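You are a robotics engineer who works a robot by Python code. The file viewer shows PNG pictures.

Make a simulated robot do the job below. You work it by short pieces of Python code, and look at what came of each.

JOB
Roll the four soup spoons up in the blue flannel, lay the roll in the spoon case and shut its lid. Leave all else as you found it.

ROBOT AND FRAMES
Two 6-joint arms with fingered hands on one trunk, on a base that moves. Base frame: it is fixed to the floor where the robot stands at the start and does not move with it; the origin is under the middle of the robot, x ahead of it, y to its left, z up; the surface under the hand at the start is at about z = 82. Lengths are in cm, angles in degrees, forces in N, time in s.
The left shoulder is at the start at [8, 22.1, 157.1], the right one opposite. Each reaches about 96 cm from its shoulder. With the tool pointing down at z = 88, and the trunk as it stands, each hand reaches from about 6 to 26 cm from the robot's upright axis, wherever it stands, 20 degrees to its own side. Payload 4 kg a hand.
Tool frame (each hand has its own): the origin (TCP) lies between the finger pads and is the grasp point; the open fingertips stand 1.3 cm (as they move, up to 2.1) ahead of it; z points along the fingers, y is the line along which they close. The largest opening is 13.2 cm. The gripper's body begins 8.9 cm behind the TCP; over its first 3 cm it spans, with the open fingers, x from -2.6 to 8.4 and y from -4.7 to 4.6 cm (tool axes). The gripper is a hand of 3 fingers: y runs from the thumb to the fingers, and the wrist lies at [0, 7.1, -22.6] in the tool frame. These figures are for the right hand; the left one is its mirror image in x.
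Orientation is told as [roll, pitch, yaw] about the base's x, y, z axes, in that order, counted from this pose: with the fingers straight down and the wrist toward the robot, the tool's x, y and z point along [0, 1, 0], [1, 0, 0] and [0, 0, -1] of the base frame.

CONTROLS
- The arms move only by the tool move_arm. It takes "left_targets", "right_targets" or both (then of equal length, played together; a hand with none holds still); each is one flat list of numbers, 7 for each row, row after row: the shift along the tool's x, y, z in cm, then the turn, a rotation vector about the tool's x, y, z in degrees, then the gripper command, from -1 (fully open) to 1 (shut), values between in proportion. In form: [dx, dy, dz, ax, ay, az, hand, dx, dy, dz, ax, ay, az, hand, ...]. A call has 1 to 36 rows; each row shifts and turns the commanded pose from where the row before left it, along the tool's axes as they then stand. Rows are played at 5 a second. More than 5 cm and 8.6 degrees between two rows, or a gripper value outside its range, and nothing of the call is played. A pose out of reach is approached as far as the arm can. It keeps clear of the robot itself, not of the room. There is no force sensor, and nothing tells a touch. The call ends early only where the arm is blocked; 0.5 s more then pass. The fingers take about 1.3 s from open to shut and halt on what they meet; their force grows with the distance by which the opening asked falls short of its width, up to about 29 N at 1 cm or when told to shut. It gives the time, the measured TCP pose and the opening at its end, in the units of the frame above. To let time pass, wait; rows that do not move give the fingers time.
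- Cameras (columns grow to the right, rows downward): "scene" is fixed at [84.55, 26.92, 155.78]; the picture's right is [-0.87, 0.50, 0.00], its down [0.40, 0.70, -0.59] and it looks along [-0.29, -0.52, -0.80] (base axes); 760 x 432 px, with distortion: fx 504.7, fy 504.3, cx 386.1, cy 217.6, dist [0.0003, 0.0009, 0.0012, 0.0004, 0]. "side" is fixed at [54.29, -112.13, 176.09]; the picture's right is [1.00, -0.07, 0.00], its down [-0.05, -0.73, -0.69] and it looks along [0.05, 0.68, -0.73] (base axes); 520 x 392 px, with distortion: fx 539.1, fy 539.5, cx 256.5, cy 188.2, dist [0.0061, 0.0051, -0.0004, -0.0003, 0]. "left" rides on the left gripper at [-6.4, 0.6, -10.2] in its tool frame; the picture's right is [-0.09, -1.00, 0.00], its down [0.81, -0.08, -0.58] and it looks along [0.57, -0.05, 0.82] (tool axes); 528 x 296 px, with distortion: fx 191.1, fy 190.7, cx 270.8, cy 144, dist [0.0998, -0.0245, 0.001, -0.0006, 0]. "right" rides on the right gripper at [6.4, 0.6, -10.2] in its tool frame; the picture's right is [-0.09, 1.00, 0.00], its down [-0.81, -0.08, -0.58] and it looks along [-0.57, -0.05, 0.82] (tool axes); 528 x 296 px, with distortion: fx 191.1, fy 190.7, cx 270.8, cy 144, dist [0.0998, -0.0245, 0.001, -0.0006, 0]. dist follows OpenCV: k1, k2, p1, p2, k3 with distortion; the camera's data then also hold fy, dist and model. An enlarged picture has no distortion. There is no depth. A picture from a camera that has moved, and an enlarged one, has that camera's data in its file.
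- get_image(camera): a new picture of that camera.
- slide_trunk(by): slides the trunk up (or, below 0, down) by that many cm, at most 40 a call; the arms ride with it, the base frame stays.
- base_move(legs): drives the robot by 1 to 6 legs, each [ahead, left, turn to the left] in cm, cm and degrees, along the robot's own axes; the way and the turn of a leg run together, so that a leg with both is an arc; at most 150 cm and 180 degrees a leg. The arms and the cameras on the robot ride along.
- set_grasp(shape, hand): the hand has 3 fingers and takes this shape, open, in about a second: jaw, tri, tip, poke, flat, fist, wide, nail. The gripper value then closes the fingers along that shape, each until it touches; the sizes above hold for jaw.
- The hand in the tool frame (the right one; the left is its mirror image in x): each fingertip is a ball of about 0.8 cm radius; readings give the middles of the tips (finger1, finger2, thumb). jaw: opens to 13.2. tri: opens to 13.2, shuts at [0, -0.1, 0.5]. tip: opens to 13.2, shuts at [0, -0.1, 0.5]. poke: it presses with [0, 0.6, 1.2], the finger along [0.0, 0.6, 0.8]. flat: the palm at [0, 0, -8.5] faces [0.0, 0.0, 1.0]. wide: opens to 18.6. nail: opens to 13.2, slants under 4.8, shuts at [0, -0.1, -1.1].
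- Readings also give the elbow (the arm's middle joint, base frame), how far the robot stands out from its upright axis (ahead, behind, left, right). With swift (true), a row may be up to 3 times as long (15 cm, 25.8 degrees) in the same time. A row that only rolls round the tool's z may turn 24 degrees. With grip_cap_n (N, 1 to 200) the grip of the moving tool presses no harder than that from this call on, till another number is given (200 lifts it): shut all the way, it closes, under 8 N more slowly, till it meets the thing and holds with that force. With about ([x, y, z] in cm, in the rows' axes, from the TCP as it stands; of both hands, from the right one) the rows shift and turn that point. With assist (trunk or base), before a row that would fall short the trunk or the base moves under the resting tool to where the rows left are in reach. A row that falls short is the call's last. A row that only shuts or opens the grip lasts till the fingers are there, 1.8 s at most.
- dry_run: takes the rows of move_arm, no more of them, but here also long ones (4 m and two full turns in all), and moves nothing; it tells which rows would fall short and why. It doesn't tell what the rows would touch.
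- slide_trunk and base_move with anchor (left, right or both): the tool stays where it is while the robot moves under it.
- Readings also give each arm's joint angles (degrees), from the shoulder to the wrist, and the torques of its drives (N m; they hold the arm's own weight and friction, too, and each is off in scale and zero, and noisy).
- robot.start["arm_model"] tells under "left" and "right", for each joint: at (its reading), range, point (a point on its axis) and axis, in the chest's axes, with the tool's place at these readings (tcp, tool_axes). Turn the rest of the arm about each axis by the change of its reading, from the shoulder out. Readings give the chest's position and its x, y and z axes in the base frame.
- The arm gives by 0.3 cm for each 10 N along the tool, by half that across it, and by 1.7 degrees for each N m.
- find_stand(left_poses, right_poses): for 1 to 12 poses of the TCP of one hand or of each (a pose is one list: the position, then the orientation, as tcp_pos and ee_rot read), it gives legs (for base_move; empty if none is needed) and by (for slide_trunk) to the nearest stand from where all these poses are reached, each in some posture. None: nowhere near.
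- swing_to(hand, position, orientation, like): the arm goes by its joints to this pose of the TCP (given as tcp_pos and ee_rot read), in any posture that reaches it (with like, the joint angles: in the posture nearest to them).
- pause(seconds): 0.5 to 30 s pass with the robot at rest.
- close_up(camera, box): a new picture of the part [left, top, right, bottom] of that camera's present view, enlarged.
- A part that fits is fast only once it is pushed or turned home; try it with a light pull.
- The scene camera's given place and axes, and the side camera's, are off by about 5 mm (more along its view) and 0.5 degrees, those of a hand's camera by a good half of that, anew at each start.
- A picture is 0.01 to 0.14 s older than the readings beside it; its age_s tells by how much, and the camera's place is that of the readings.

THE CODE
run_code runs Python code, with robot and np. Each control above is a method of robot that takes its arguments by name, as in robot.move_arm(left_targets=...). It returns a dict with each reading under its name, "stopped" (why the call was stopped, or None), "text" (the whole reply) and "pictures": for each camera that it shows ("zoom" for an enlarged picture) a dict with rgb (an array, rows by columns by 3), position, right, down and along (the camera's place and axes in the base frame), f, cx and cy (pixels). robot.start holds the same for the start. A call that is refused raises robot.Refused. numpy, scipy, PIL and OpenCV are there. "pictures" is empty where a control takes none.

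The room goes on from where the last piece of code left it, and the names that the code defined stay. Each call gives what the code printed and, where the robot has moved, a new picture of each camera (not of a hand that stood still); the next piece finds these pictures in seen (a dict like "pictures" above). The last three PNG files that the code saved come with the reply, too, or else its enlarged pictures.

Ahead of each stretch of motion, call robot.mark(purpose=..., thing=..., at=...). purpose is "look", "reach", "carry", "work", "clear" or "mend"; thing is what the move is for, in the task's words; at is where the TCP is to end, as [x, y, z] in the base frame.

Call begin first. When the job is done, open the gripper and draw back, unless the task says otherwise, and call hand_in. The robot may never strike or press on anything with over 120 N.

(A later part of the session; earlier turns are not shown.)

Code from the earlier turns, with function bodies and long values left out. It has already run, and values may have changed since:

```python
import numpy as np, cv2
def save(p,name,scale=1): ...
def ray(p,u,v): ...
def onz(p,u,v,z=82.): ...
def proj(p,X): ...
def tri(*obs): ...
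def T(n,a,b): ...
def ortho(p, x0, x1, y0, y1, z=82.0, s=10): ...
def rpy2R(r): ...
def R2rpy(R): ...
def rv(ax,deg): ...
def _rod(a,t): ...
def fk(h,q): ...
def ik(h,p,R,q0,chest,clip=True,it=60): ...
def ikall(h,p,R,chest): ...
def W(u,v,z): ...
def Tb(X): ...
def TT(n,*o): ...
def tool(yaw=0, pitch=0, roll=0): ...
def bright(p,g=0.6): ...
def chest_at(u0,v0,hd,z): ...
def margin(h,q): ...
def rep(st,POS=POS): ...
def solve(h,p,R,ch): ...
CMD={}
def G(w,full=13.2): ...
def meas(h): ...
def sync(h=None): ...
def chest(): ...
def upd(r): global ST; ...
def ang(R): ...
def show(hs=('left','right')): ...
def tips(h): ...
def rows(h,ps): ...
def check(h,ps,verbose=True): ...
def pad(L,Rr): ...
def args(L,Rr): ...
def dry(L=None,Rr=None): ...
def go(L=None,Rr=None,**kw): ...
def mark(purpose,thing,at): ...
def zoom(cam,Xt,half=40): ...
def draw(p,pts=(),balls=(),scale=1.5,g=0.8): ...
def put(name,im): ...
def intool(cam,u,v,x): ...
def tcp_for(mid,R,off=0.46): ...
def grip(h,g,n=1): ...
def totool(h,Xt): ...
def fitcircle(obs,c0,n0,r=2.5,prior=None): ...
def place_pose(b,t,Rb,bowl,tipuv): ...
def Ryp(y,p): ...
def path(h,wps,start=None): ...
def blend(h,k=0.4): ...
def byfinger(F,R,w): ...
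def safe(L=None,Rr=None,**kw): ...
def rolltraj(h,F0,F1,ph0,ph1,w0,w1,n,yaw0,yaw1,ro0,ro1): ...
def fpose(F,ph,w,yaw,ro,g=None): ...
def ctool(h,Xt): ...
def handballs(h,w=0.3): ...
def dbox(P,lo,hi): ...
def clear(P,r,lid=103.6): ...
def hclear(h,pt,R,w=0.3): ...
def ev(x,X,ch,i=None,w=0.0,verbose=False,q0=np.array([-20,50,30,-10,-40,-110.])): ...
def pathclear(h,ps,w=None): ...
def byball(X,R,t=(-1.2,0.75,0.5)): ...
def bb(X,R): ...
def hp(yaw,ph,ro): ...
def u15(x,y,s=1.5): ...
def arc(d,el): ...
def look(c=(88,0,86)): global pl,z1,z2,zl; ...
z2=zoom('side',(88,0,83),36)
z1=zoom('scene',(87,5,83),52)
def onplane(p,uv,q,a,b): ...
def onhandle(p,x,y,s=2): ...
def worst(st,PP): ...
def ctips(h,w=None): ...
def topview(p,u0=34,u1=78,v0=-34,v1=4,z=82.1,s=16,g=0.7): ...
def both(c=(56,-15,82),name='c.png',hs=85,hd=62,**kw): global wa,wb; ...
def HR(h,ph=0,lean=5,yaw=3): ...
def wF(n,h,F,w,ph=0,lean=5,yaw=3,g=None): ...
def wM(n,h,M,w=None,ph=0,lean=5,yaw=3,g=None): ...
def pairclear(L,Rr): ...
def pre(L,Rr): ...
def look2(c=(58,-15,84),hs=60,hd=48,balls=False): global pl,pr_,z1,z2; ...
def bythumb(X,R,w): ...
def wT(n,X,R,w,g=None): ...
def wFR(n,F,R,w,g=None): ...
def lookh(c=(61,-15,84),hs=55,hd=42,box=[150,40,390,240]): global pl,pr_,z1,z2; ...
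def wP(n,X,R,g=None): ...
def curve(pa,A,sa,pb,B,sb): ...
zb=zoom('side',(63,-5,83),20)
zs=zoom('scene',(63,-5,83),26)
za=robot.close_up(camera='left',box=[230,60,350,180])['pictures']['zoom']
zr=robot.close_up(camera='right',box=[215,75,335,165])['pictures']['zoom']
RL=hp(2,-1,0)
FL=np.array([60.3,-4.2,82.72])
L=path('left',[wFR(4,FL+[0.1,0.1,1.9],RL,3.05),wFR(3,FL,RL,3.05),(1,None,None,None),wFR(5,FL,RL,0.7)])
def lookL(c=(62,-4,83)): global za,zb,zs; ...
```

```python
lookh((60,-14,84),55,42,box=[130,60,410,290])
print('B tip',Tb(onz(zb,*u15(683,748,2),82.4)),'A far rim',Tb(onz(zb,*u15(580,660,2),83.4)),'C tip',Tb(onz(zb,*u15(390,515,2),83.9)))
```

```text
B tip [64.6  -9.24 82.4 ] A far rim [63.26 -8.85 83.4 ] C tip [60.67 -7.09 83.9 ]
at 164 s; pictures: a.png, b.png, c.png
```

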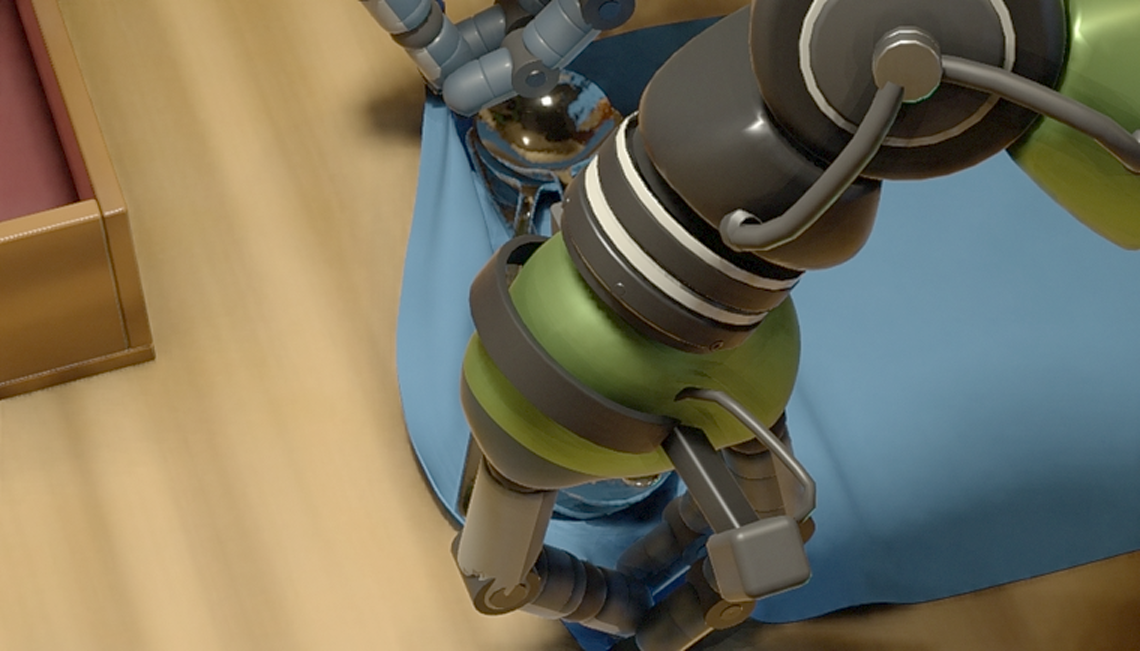

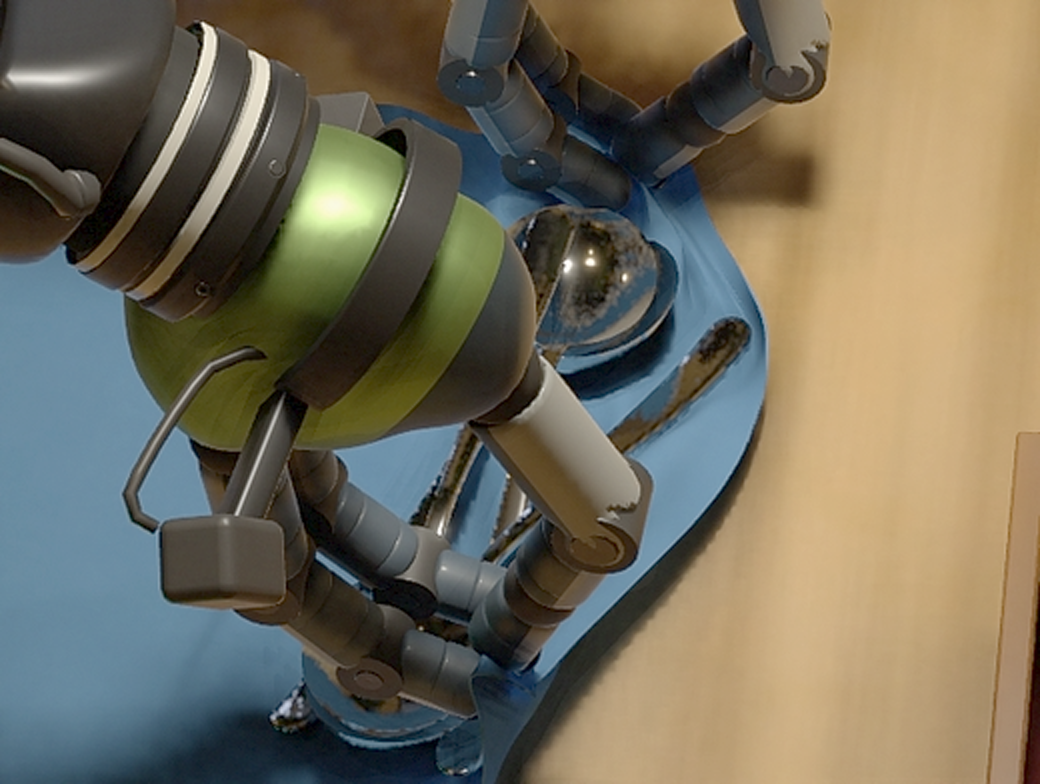

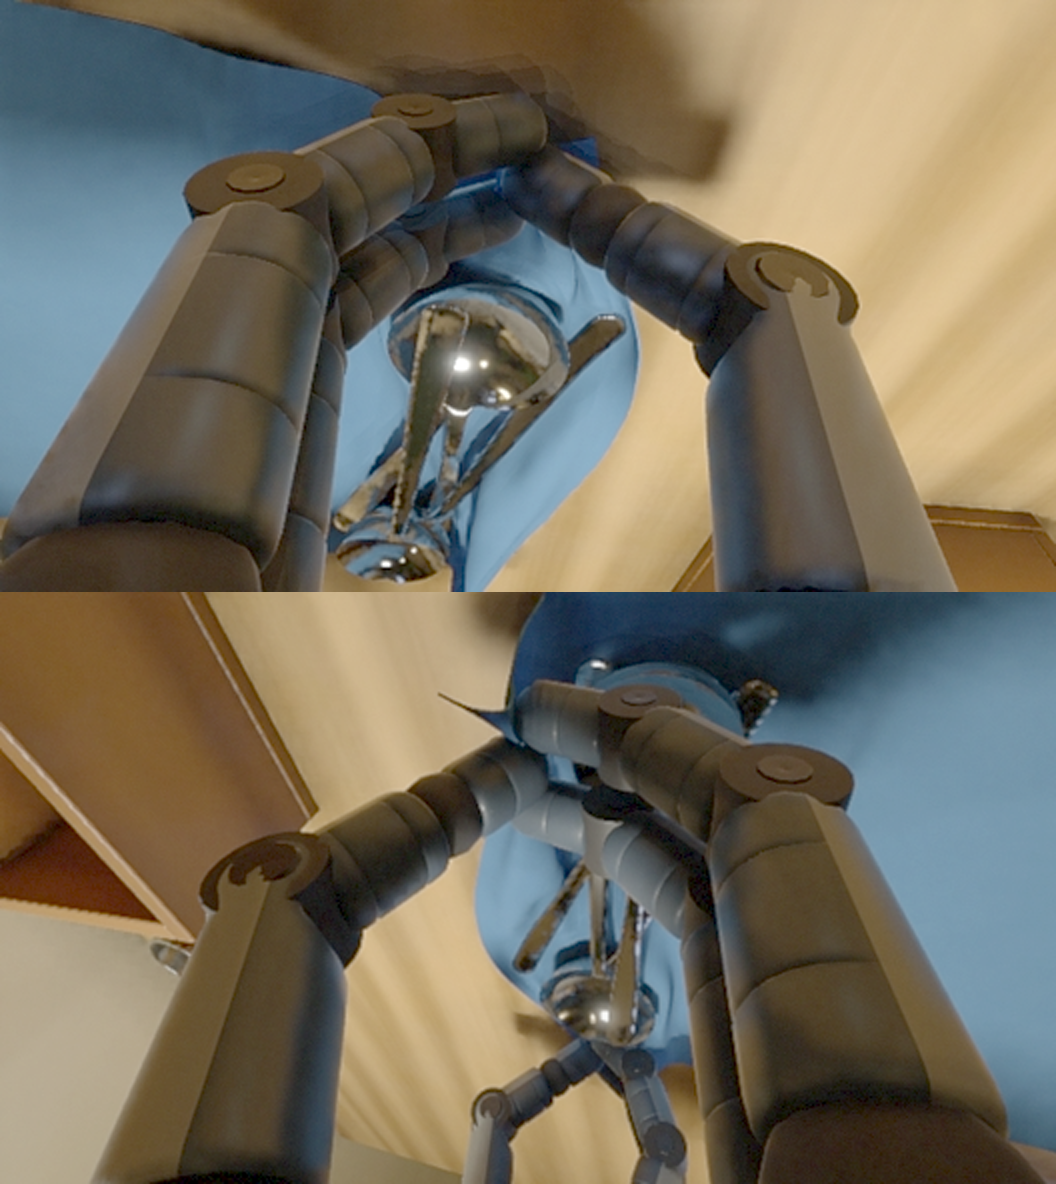

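```python
both(c=(53,-15,82),hs=95,hd=70)
show()
```

```text
left tab [61.3  -4.28 83.26] err [-0.16 -0.12  0.06] 0.1deg w 0.65 q [ -30   -3  113  -20  -77 -149] tips [[-1.28, 0.41, 0.29], [1.2, 0.65, 0.3], [-0.08, -0.47, -0.11]]
right tab [ 60.59 -24.18  86.45] err [-0.06 -0.06 -0.23] 0.3deg w 0.32 q [ -16  -21  129  -17  -54 -157] tips [[1.19, 0.78, 0.44], [-1.22, 0.3, 0.22], [-0.03, -0.2, -0.05]]
t 164.5
at 164 s; pictures: c.png
```

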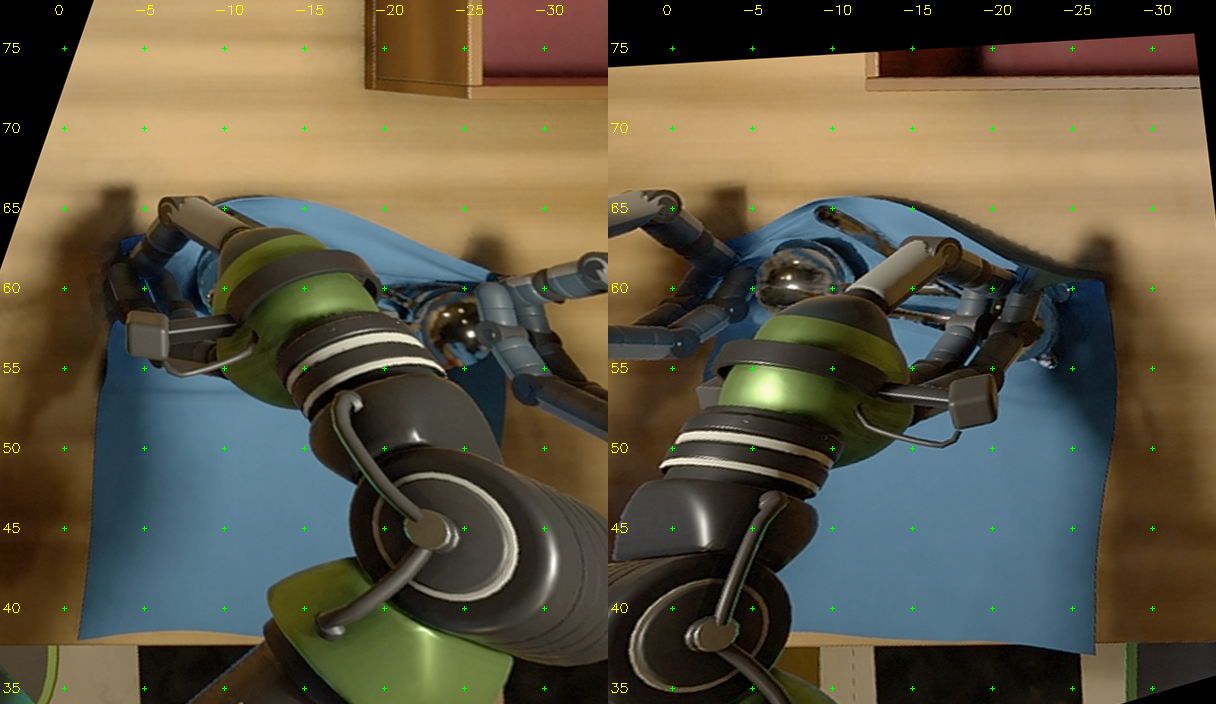

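```python
L=path('left',[wP(1,(61.4,-4.2,82.9),hp(2,-1,0),1.0),wP(3,(62.3,-3.7,84.5),hp(2,0,-1),1.0),wP(4,(63.0,-3.3,86.8),hp(2,4,-2),1.0)])
Rr=path('right',[(1,None,None,None),wP(7,(62.2,-24.9,87.0),hp(-3,12,3))])
pre(L,Rr)
mark('work','blue flannel',Tb(L[-1][0]))
r=safe(L,Rr)
lookh((60,-14,84),55,42,box=[130,60,410,290])
```

```text
left {'wall': 28.9, 'case': 14.5, 'lid': 23.4, 'ring': 17.5, 'table': 0.1}
right {'wall': 30.6, 'case': 6.9, 'lid': 19.7, 'ring': 24.9, 'table': 3.1}
hands apart 9.0
left 8 rows; max step 0.7 cm 1.0 deg ik err 0.01 margins [ 77  63  28 144  37  20] end q [ -28   -3  119  -20  -77 -151]
right 8 rows; max step 0.4 cm 0.7 deg ik err 0.01 margins [ 92  46  18 148  53   8] end q [ -11  -15  128  -10  -62 -164]
["left joints allow a turn about the tool's z of: [10.0, -70.0]", "right joints allow a turn about the tool's z of: [90.0, 0.0]"]
left tab [62.85 -3.53 87.22] err [-0.11 -0.24 -0.08] 0.2deg w 0.14 q [ -29   -3  119  -20  -77 -151] tips [[-1.2, 0.22, 0.32], [1.22, 0.58, 0.43], [-0.01, -0.37, 0.08]]
right tab [ 62.23 -24.87  87.48] err [ 0.13  0.05 -0.01] 0.3deg w 0.32 q [ -12  -15  128  -11  -62 -163] tips [[1.19, 0.78, 0.44], [-1.22, 0.34, 0.3], [-0.03, -0.2, -0.05]]
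t 166.7
at 167 s; pictures: scene, right, left, side, a.png, b.png, c.png
```

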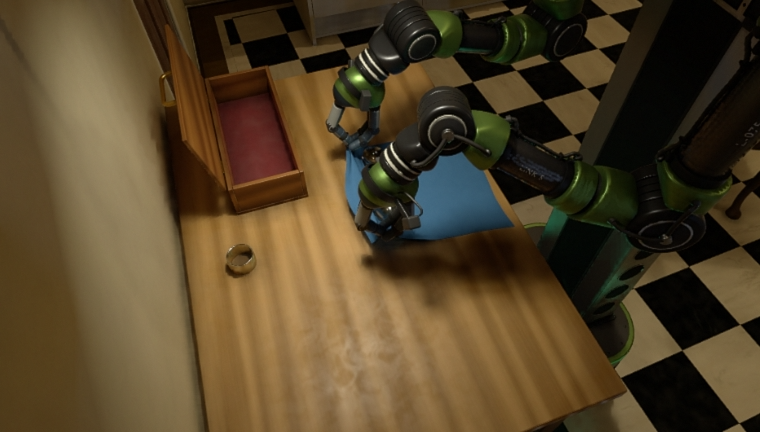

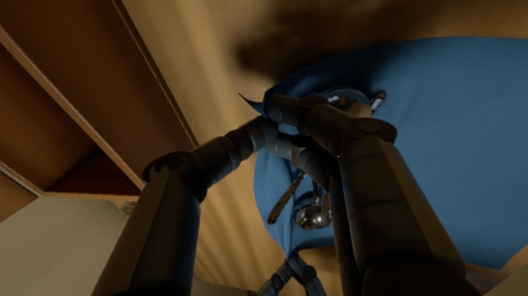

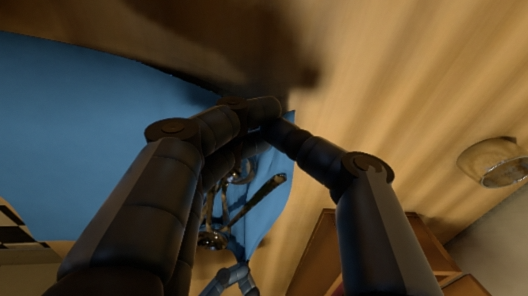

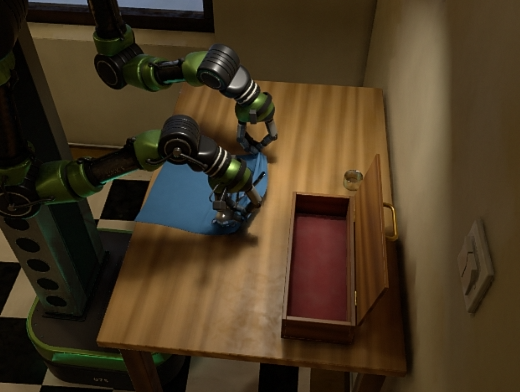

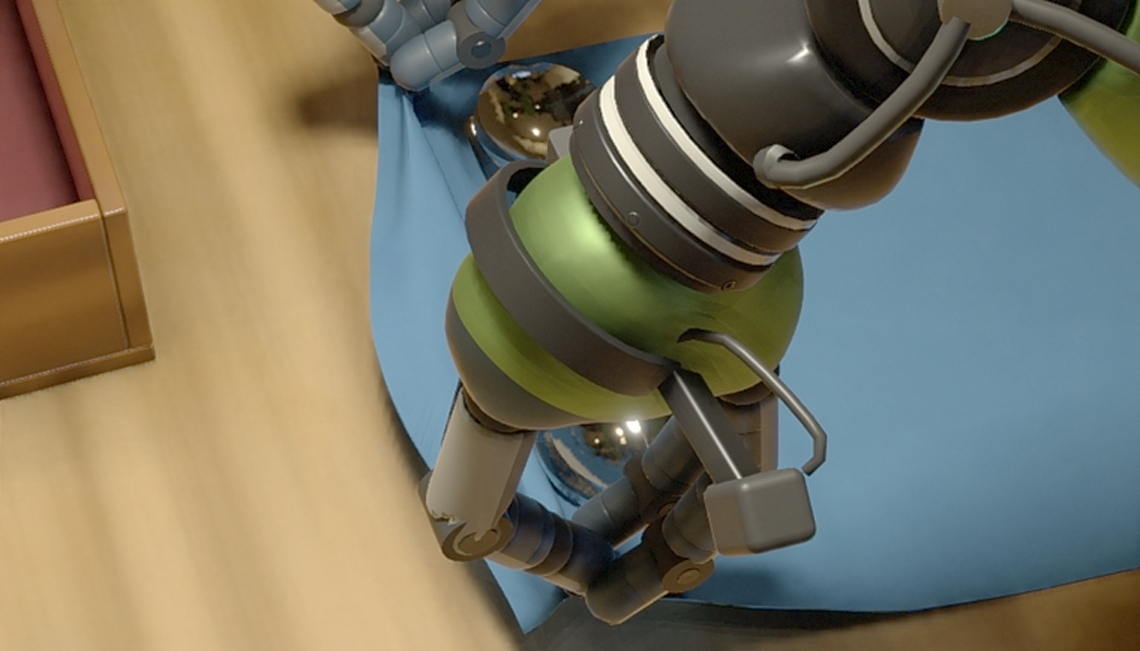

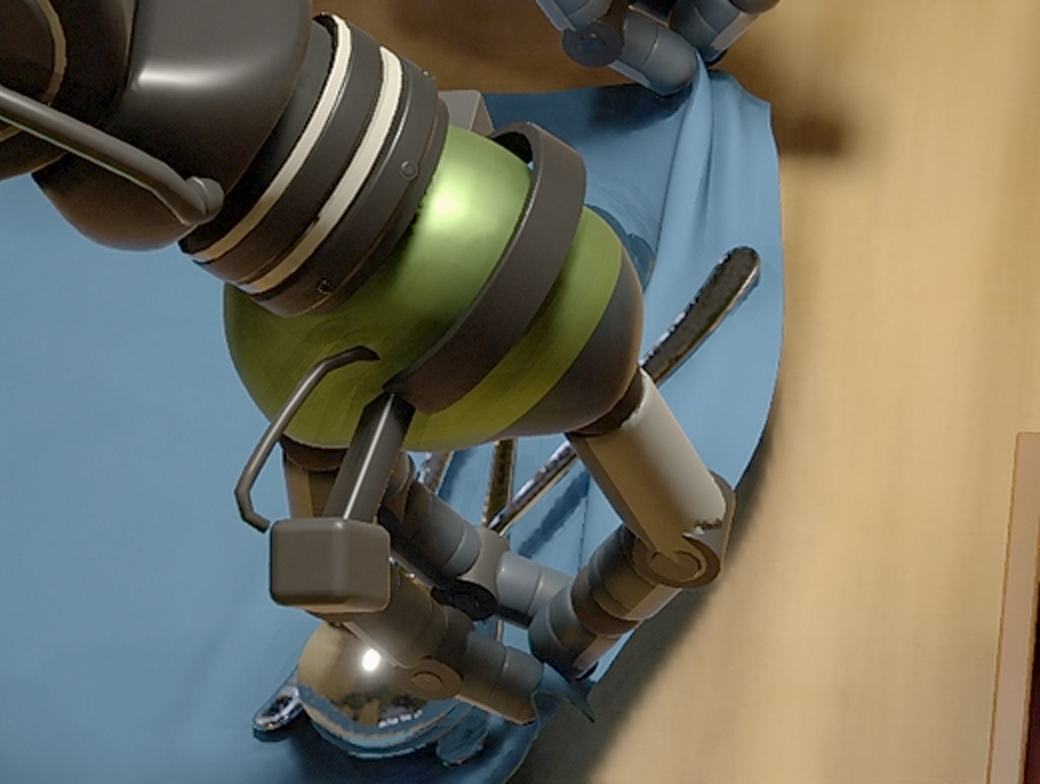

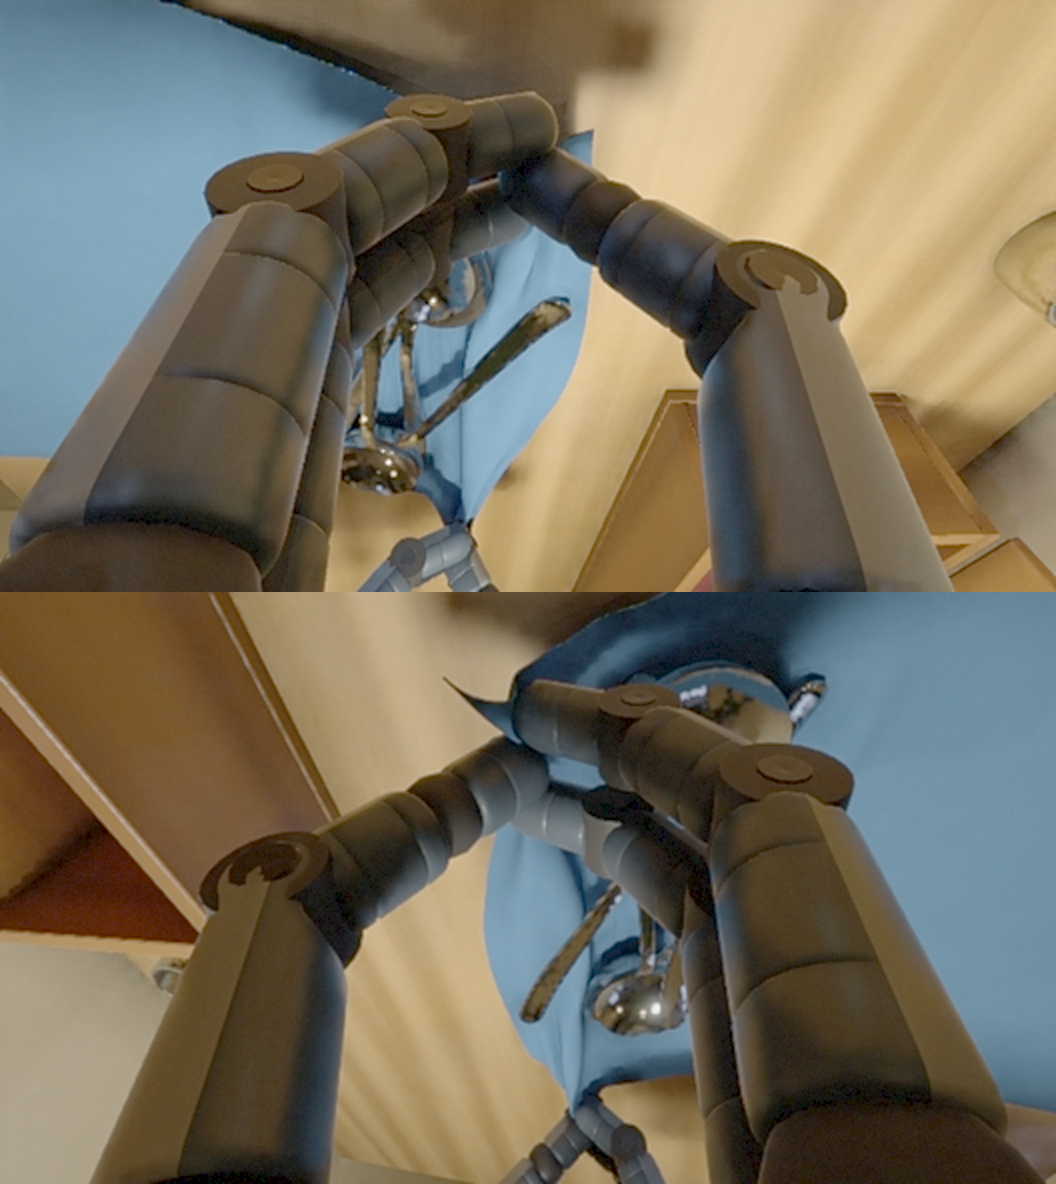

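```python
L=path('left',[wP(4,(62.0,-3.2,87.7),hp(2,10,-3)),wP(5,(59.6,-3.1,87.9),hp(2,20,-4))])
Rr=path('right',[wP(4,(61.4,-24.9,88.2),hp(-3,16,3)),wP(5,(59.4,-24.9,88.6),hp(-3,22,4))])
pre(L,Rr)
mark('work','blue flannel',Tb(L[-1][0]))
r=safe(L,Rr)
lookh((59,-14,84),55,42,box=[130,60,410,290])
```

```text
left {'wall': 29.4, 'case': 16.1, 'lid': 24.0, 'ring': 18.5, 'table': 4.0}
right {'wall': 30.9, 'case': 7.2, 'lid': 20.0, 'ring': 25.1, 'table': 4.2}
hands apart 10.5
left 9 rows; max step 0.6 cm 2.0 deg ik err 0.02 margins [ 70  50  19 128  39  21] end q [ -37  -16  128  -36  -62 -137]
right 9 rows; max step 0.5 cm 1.2 deg ik err 0.02 margins [ 92  41  13 146  54   9] end q [ -15  -25  134  -18  -49 -156]
["left joints allow a turn about the tool's z of: [20.0, -70.0]", "right joints allow a turn about the tool's z of: [90.0, -10.0]"]
left tab [59.31 -3.42 88.31] err [-0.12 -0.34 -0.06] 0.4deg w 0.12 q [ -37  -17  128  -36  -63 -136] tips [[-1.2, 0.22, 0.32], [1.22, 0.58, 0.43], [-0.01, -0.37, 0.08]]
right tab [ 59.08 -24.84  88.85] err [-0.13  0.09 -0.21] 0.3deg w 0.31 q [ -15  -26  134  -18  -49 -155] tips [[1.19, 0.78, 0.44], [-1.22, 0.34, 0.3], [-0.03, -0.2, -0.05]]
t 169.1
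at 169 s; pictures: scene, right, left, side, a.png, b.png, c.png
```

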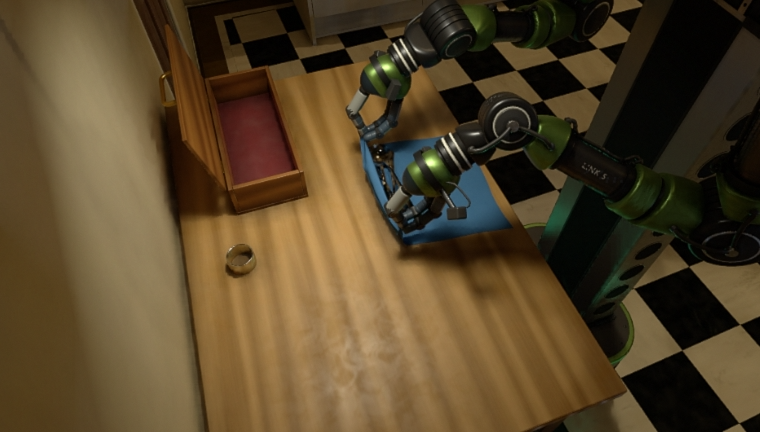

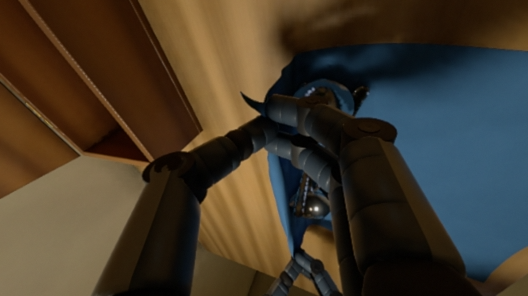

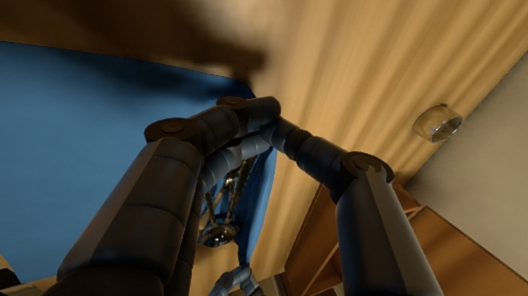

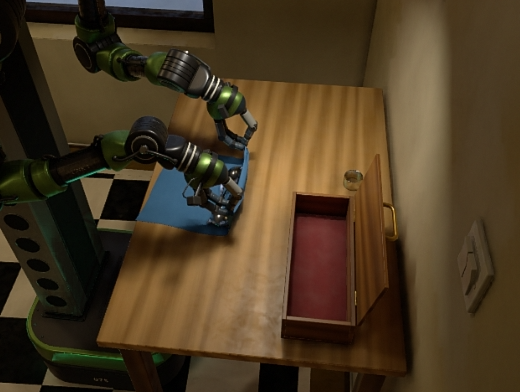

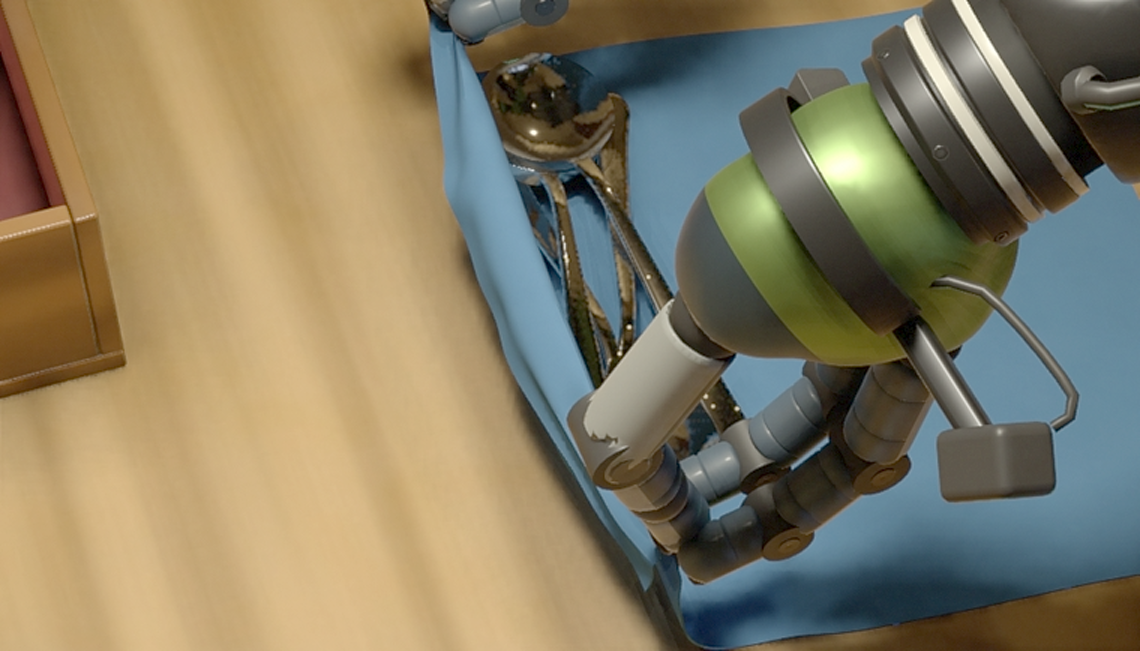

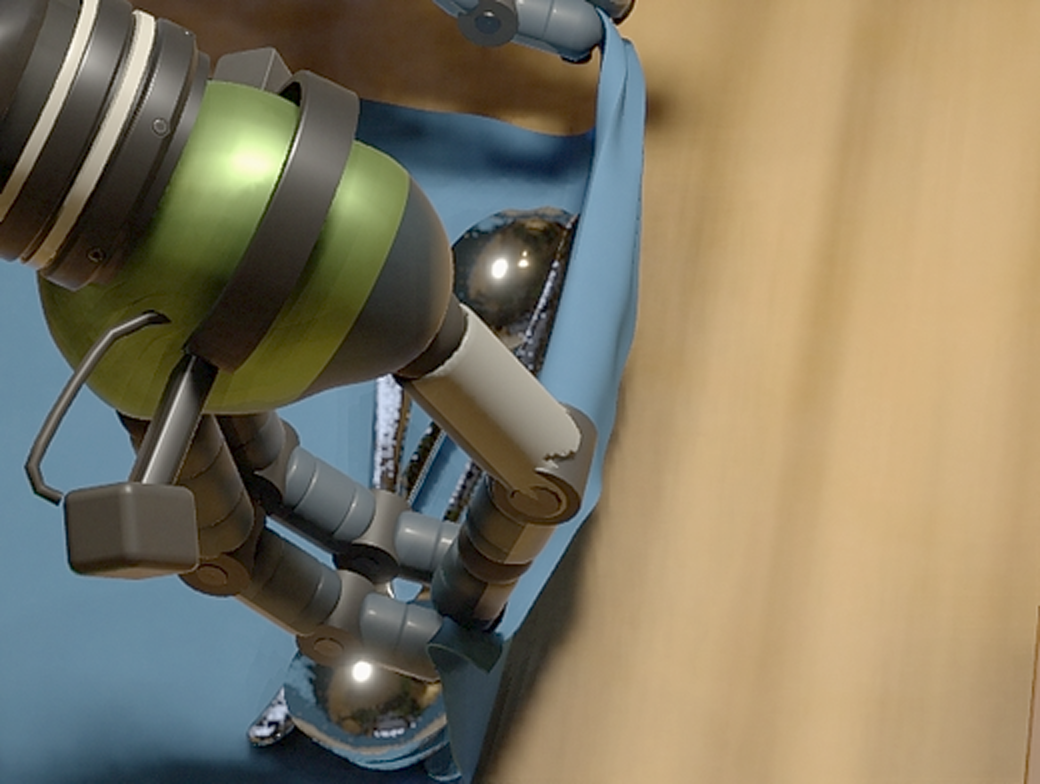

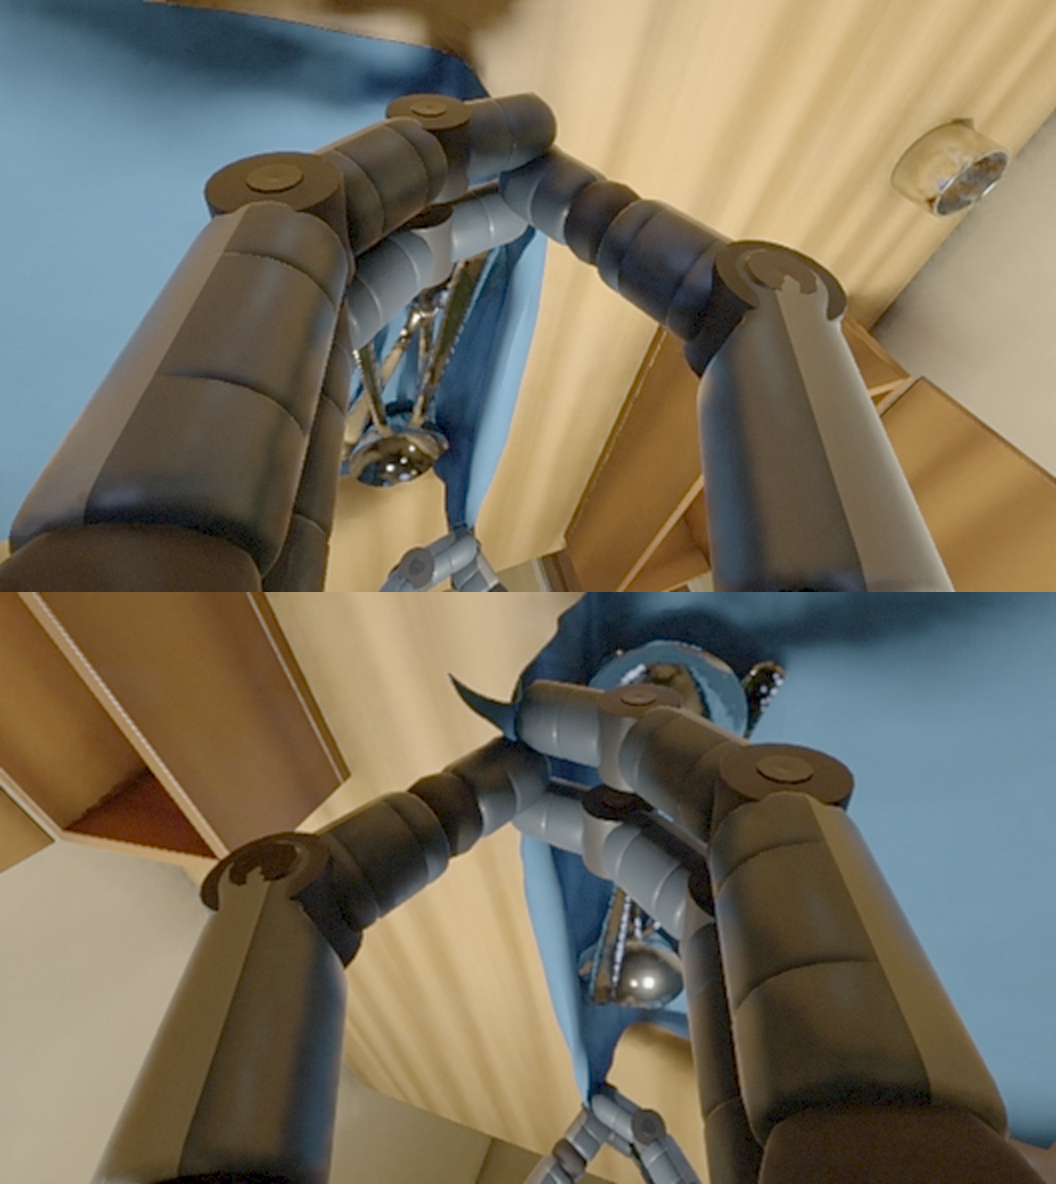

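```python
TT('D centre',(z1,*u15(548,108)),(z2,*u15(362,690,2)))
TT('C tip',(z1,*u15(615,95)),(z2,*u15(262,742,2)))
print('C bowl',Tb(onz(z2,*u15(515,268,2),84.0)),'A tip',Tb(onz(z2,*u15(445,778,2),82.3)))
print('right edge',[np.round(Tb(onz(z1,*u15(*q),82.15)),1) for q in [(560,57),(650,40),(780,25),(920,8)]])
print('left edge',[np.round(Tb(onz(z1,*u15(*q),82.15)),1) for q in [(750,648),(900,625),(1135,575)]])
L=path('left',[wP(6,(57.4,-3.0,89.7),hp(2,24,-4))])
Rr=path('right',[wP(6,(57.4,-24.8,90.2),hp(-3,24,4))])
pre(L,Rr);dry(L,Rr)
```

```text
D centre base [ 51.19 -33.62  83.58] table [ 56.5  -23.63  83.58] [0.07, 0.07]
C tip base [ 48.54 -34.01  82.4 ] table [ 53.97 -24.5   82.4 ] [0.1, 0.1]
C bowl [58.09 -9.39 84.  ] A tip [ 58.61 -25.04  82.3 ]
right edge [array([ 55. , -27.1,  82.2]), array([ 51.8, -26.8,  82.2]), array([ 47.2, -26. ,  82.2]), array([ 42.3, -25.2,  82.2])]
left edge [array([57.6, -2.1, 82.2]), array([53. , -1.4, 82.2]), array([45.6, -0.8, 82.2])]
left {'wall': 34.4, 'case': 19.0, 'lid': 28.5, 'ring': 23.7, 'table': 4.9}
right {'wall': 34.8, 'case': 11.4, 'lid': 24.2, 'ring': 28.4, 'table': 5.6}
hands apart 10.6
left 6 rows; max step 0.6 cm 0.7 deg ik err 0.01 margins [ 65  46  15 122  52  36] end q [ -42  -20  132  -42  -63 -131]
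right 6 rows; max step 0.6 cm 0.3 deg ik err 0.01 margins [ 90  37   8 142  66  16] end q [ -17  -29  139  -22  -49 -153]
every row is in reach
left fingertips at the last pose, as now bent (base frame): [[55.6, -12.4, 89.7], [54.9, -14.8, 89.6], [55.7, -13.6, 90.2]]
right fingertips at the last pose, as now bent (base frame): [[50.9, -35.9, 89.7], [51.8, -33.7, 90.2], [51.8, -35.0, 90.6]]
at 170 s; pictures: scene, side
```

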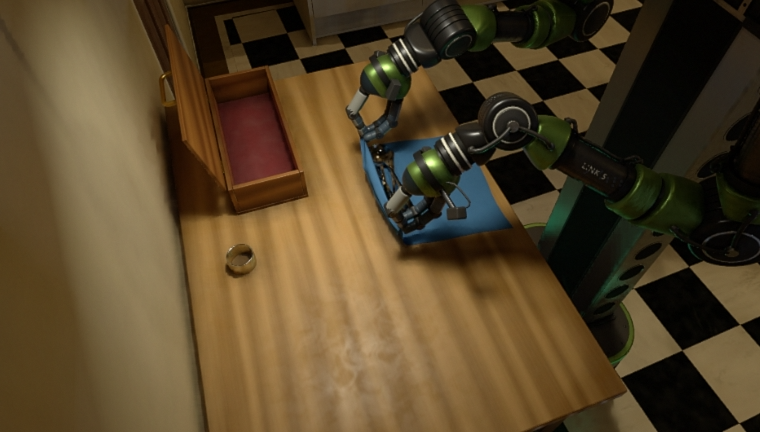

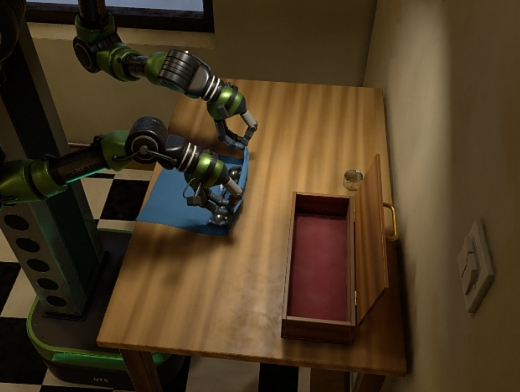

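```python
L=path('left',[wP(4,(57.7,-3.6,87.3),hp(2,27,-4)),wP(5,(55.8,-4.0,84.8),hp(2,34,-4))])
Rr=path('right',[wP(3,(56.6,-25.2,88.3),hp(-3,27,4)),wP(3,(54.1,-25.3,86.5),hp(-3,32,4)),wP(3,(52.9,-25.3,84.4),hp(-3,34,4))])
pre(L,Rr)
mark('work','blue flannel',Tb(L[-1][0]))
r=safe(L,Rr)
lookh((57,-14,84),55,42,box=[130,60,410,290])
```

```text
left {'wall': 34.6, 'case': 19.0, 'lid': 28.5, 'ring': 23.8, 'table': 1.4}
right {'wall': 35.4, 'case': 11.9, 'lid': 24.7, 'ring': 28.8, 'table': 1.0}
hands apart 9.6
left 9 rows; max step 0.8 cm 1.7 deg ik err 0.00 margins [55 40 19 98 54 38] end q [ -52  -26  122  -66  -58 -105]
right 9 rows; max step 1.1 cm 1.7 deg ik err 0.00 margins [ 80  24  11 101  68  18] end q [ -27  -42  130  -63  -32 -108]
["left joints allow a turn about the tool's z of: [40.0, -90.0]", "right joints allow a turn about the tool's z of: [140.0, -10.0]"]
left tab [55.31 -4.22 85.24] err [-0.21 -0.24  0.03] 0.3deg w 0.12 q [ -53  -26  123  -67  -58 -104] tips [[-1.2, 0.22, 0.32], [1.22, 0.58, 0.43], [0.0, -0.17, 0.04]]
right tab [ 52.59 -25.43  84.56] err [-0.03 -0.12 -0.25] 0.4deg w 0.31 q [ -29  -42  129  -66  -33 -105] tips [[1.19, 0.78, 0.44], [-1.22, 0.34, 0.3], [-0.03, -0.2, -0.05]]
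t 172.7
at 173 s; pictures: scene, right, left, side, a.png, b.png, c.png
```

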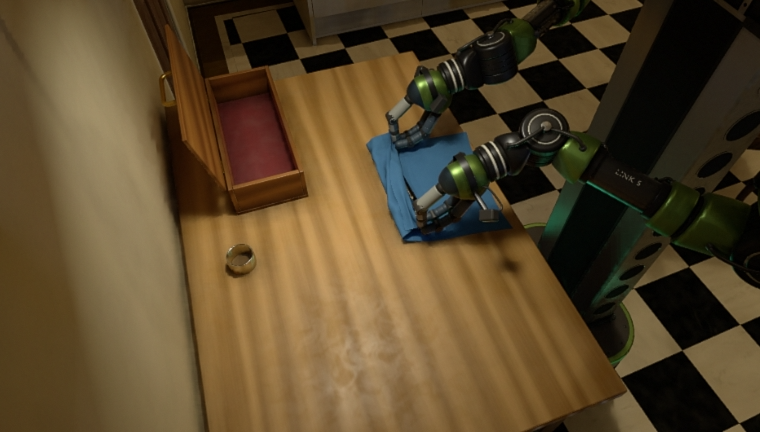

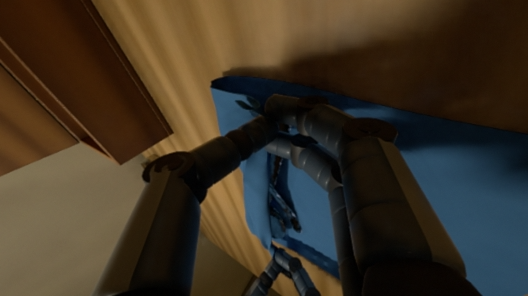

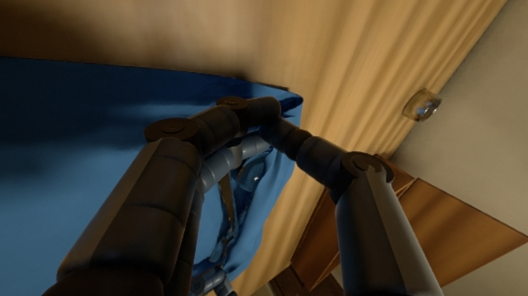

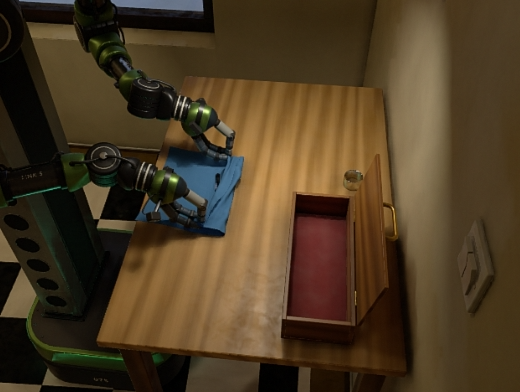

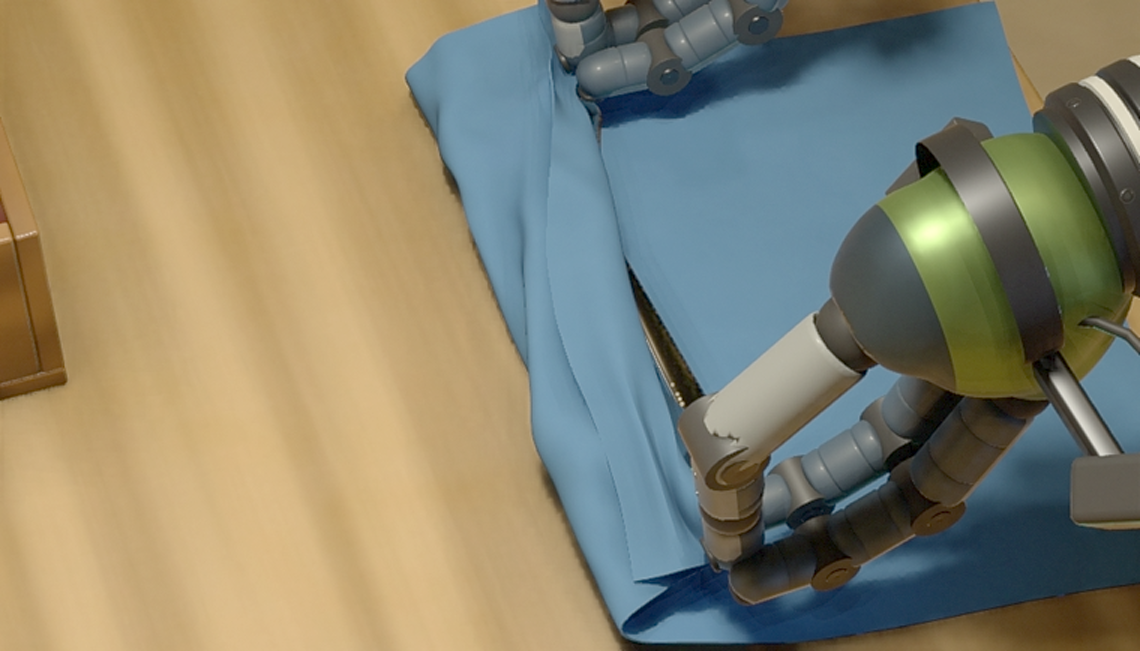

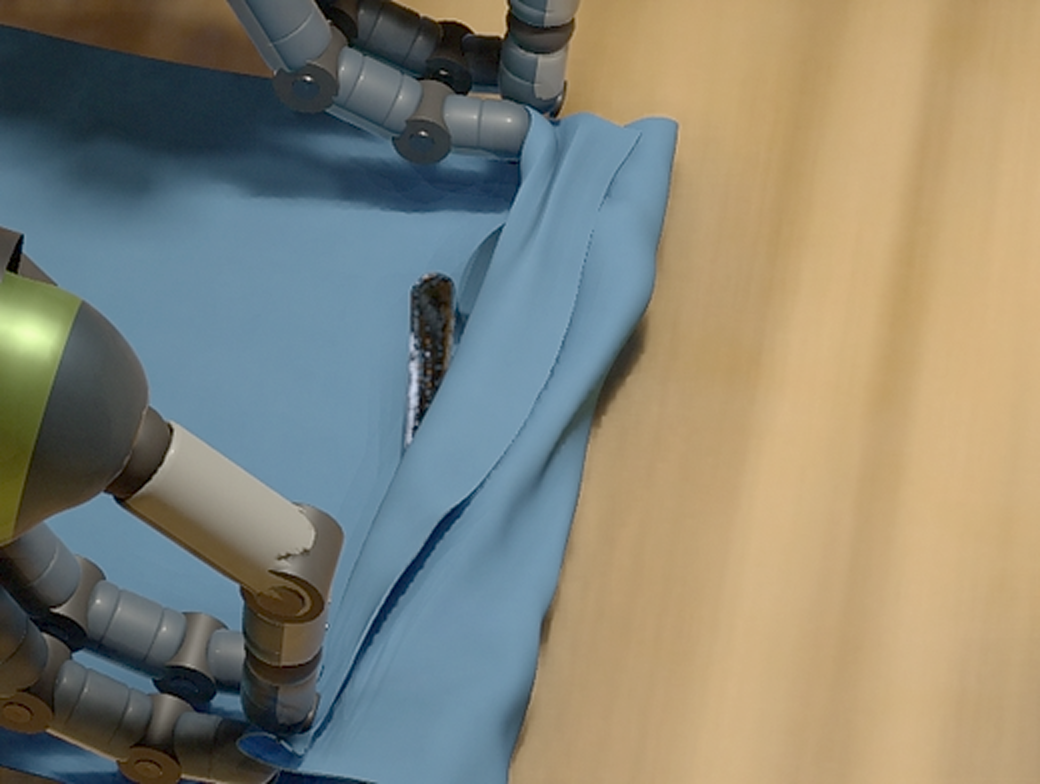

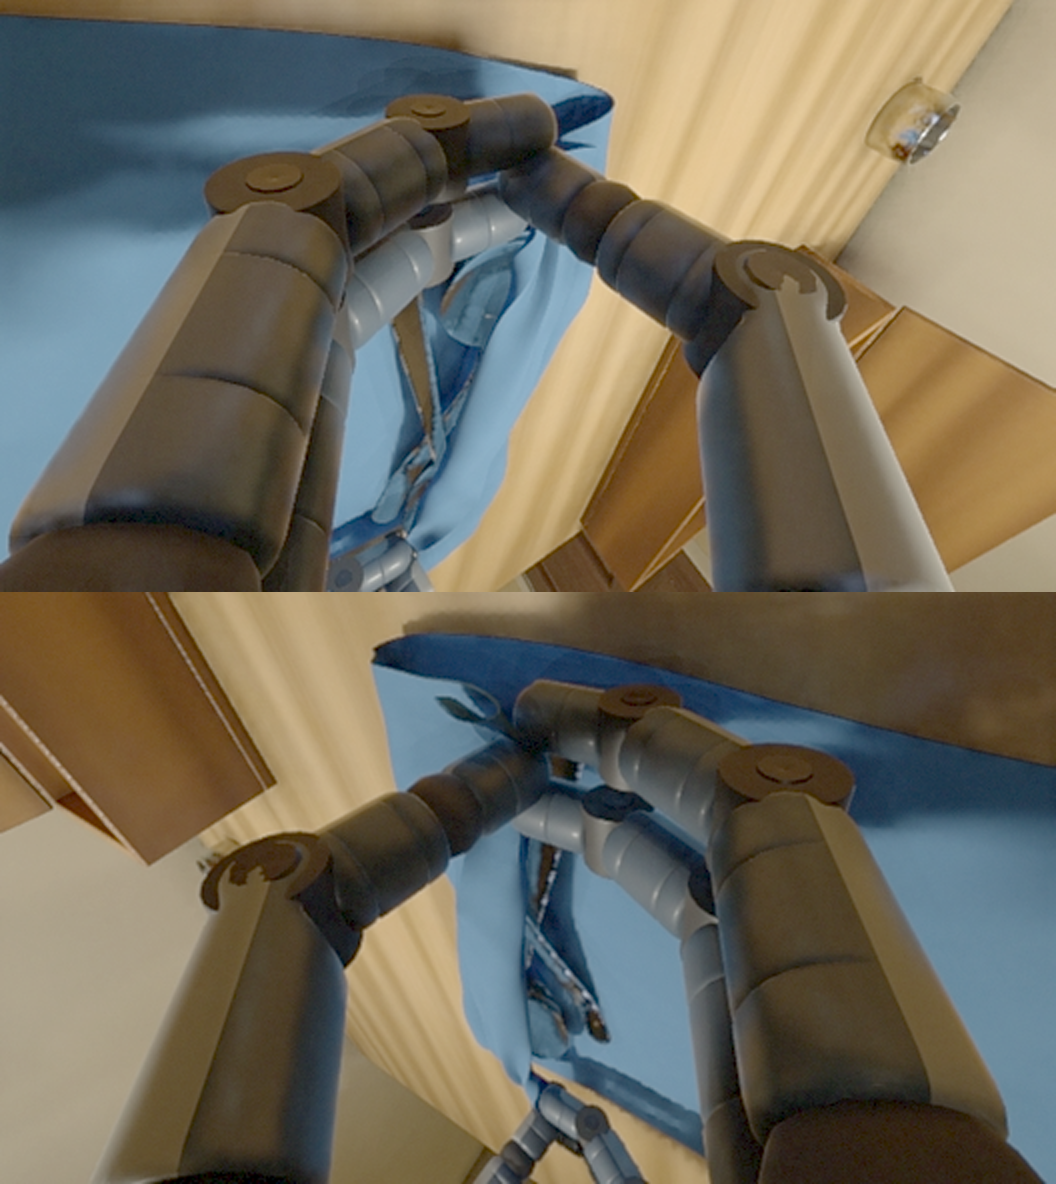

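```python
L=path('left',[(3,Tb(CMD['left'][0])+[-0.1,0,0.2],None,G(2.2)),(3,(53.2,-2.6,87.2),hp(2,28,-3),G(3.2)),(4,(49.5,-1.8,88.5),hp(0,14,-2),G(3.35))])
Rr=path('right',[(3,Tb(CMD['right'][0])+[-0.1,0,0.2],None,G(2.2)),(3,(51.6,-27.0,86.8),hp(-3,28,4),G(3.2)),(4,(50.5,-28.5,87.5),hp(-5,14,3),G(3.35))])
pre(L,Rr)
mark('clear','blue flannel',Tb(L[-1][0]))
r=safe(L,Rr)
lookh((55,-14,84),60,46,box=[130,20,430,290])
```

```text
left {'wall': 38.9, 'case': 20.5, 'lid': 31.5, 'ring': 26.2, 'table': 1.0}
right {'wall': 41.6, 'case': 17.3, 'lid': 30.5, 'ring': 33.2, 'table': 0.6}
hands apart 9.6
left 10 rows; max step 1.3 cm 3.6 deg ik err 0.01 margins [54 38  9 98 43 40] end q [ -47  -27  138  -38  -72 -132]
right 10 rows; max step 1.1 cm 3.5 deg ik err 0.00 margins [ 80  23   6 101  64  10] end q [  -9  -37  141  -12  -51 -162]
["left joints allow a turn about the tool's z of: [30.0, -60.0]", "right joints allow a turn about the tool's z of: [90.0, 0.0]"]
left tab [49.23 -2.08 88.52] err [-0.27 -0.28  0.02] 0.3deg w 3.12 q [ -49  -27  138  -39  -72 -131] tips [[-1.23, 2.36, 0.52], [1.25, 2.49, 0.56], [-0.03, -2.51, 0.51]]
right tab [ 50.43 -28.61  87.23] err [-0.07 -0.11 -0.27] 0.4deg w 3.24 q [ -10  -38  141  -13  -50 -160] tips [[1.22, 2.45, 0.49], [-1.12, 2.55, 0.53], [-0.03, -2.52, 0.4]]
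t 176.2
at 176 s; pictures: scene, right, left, side, a.png, b.png, c.png
```

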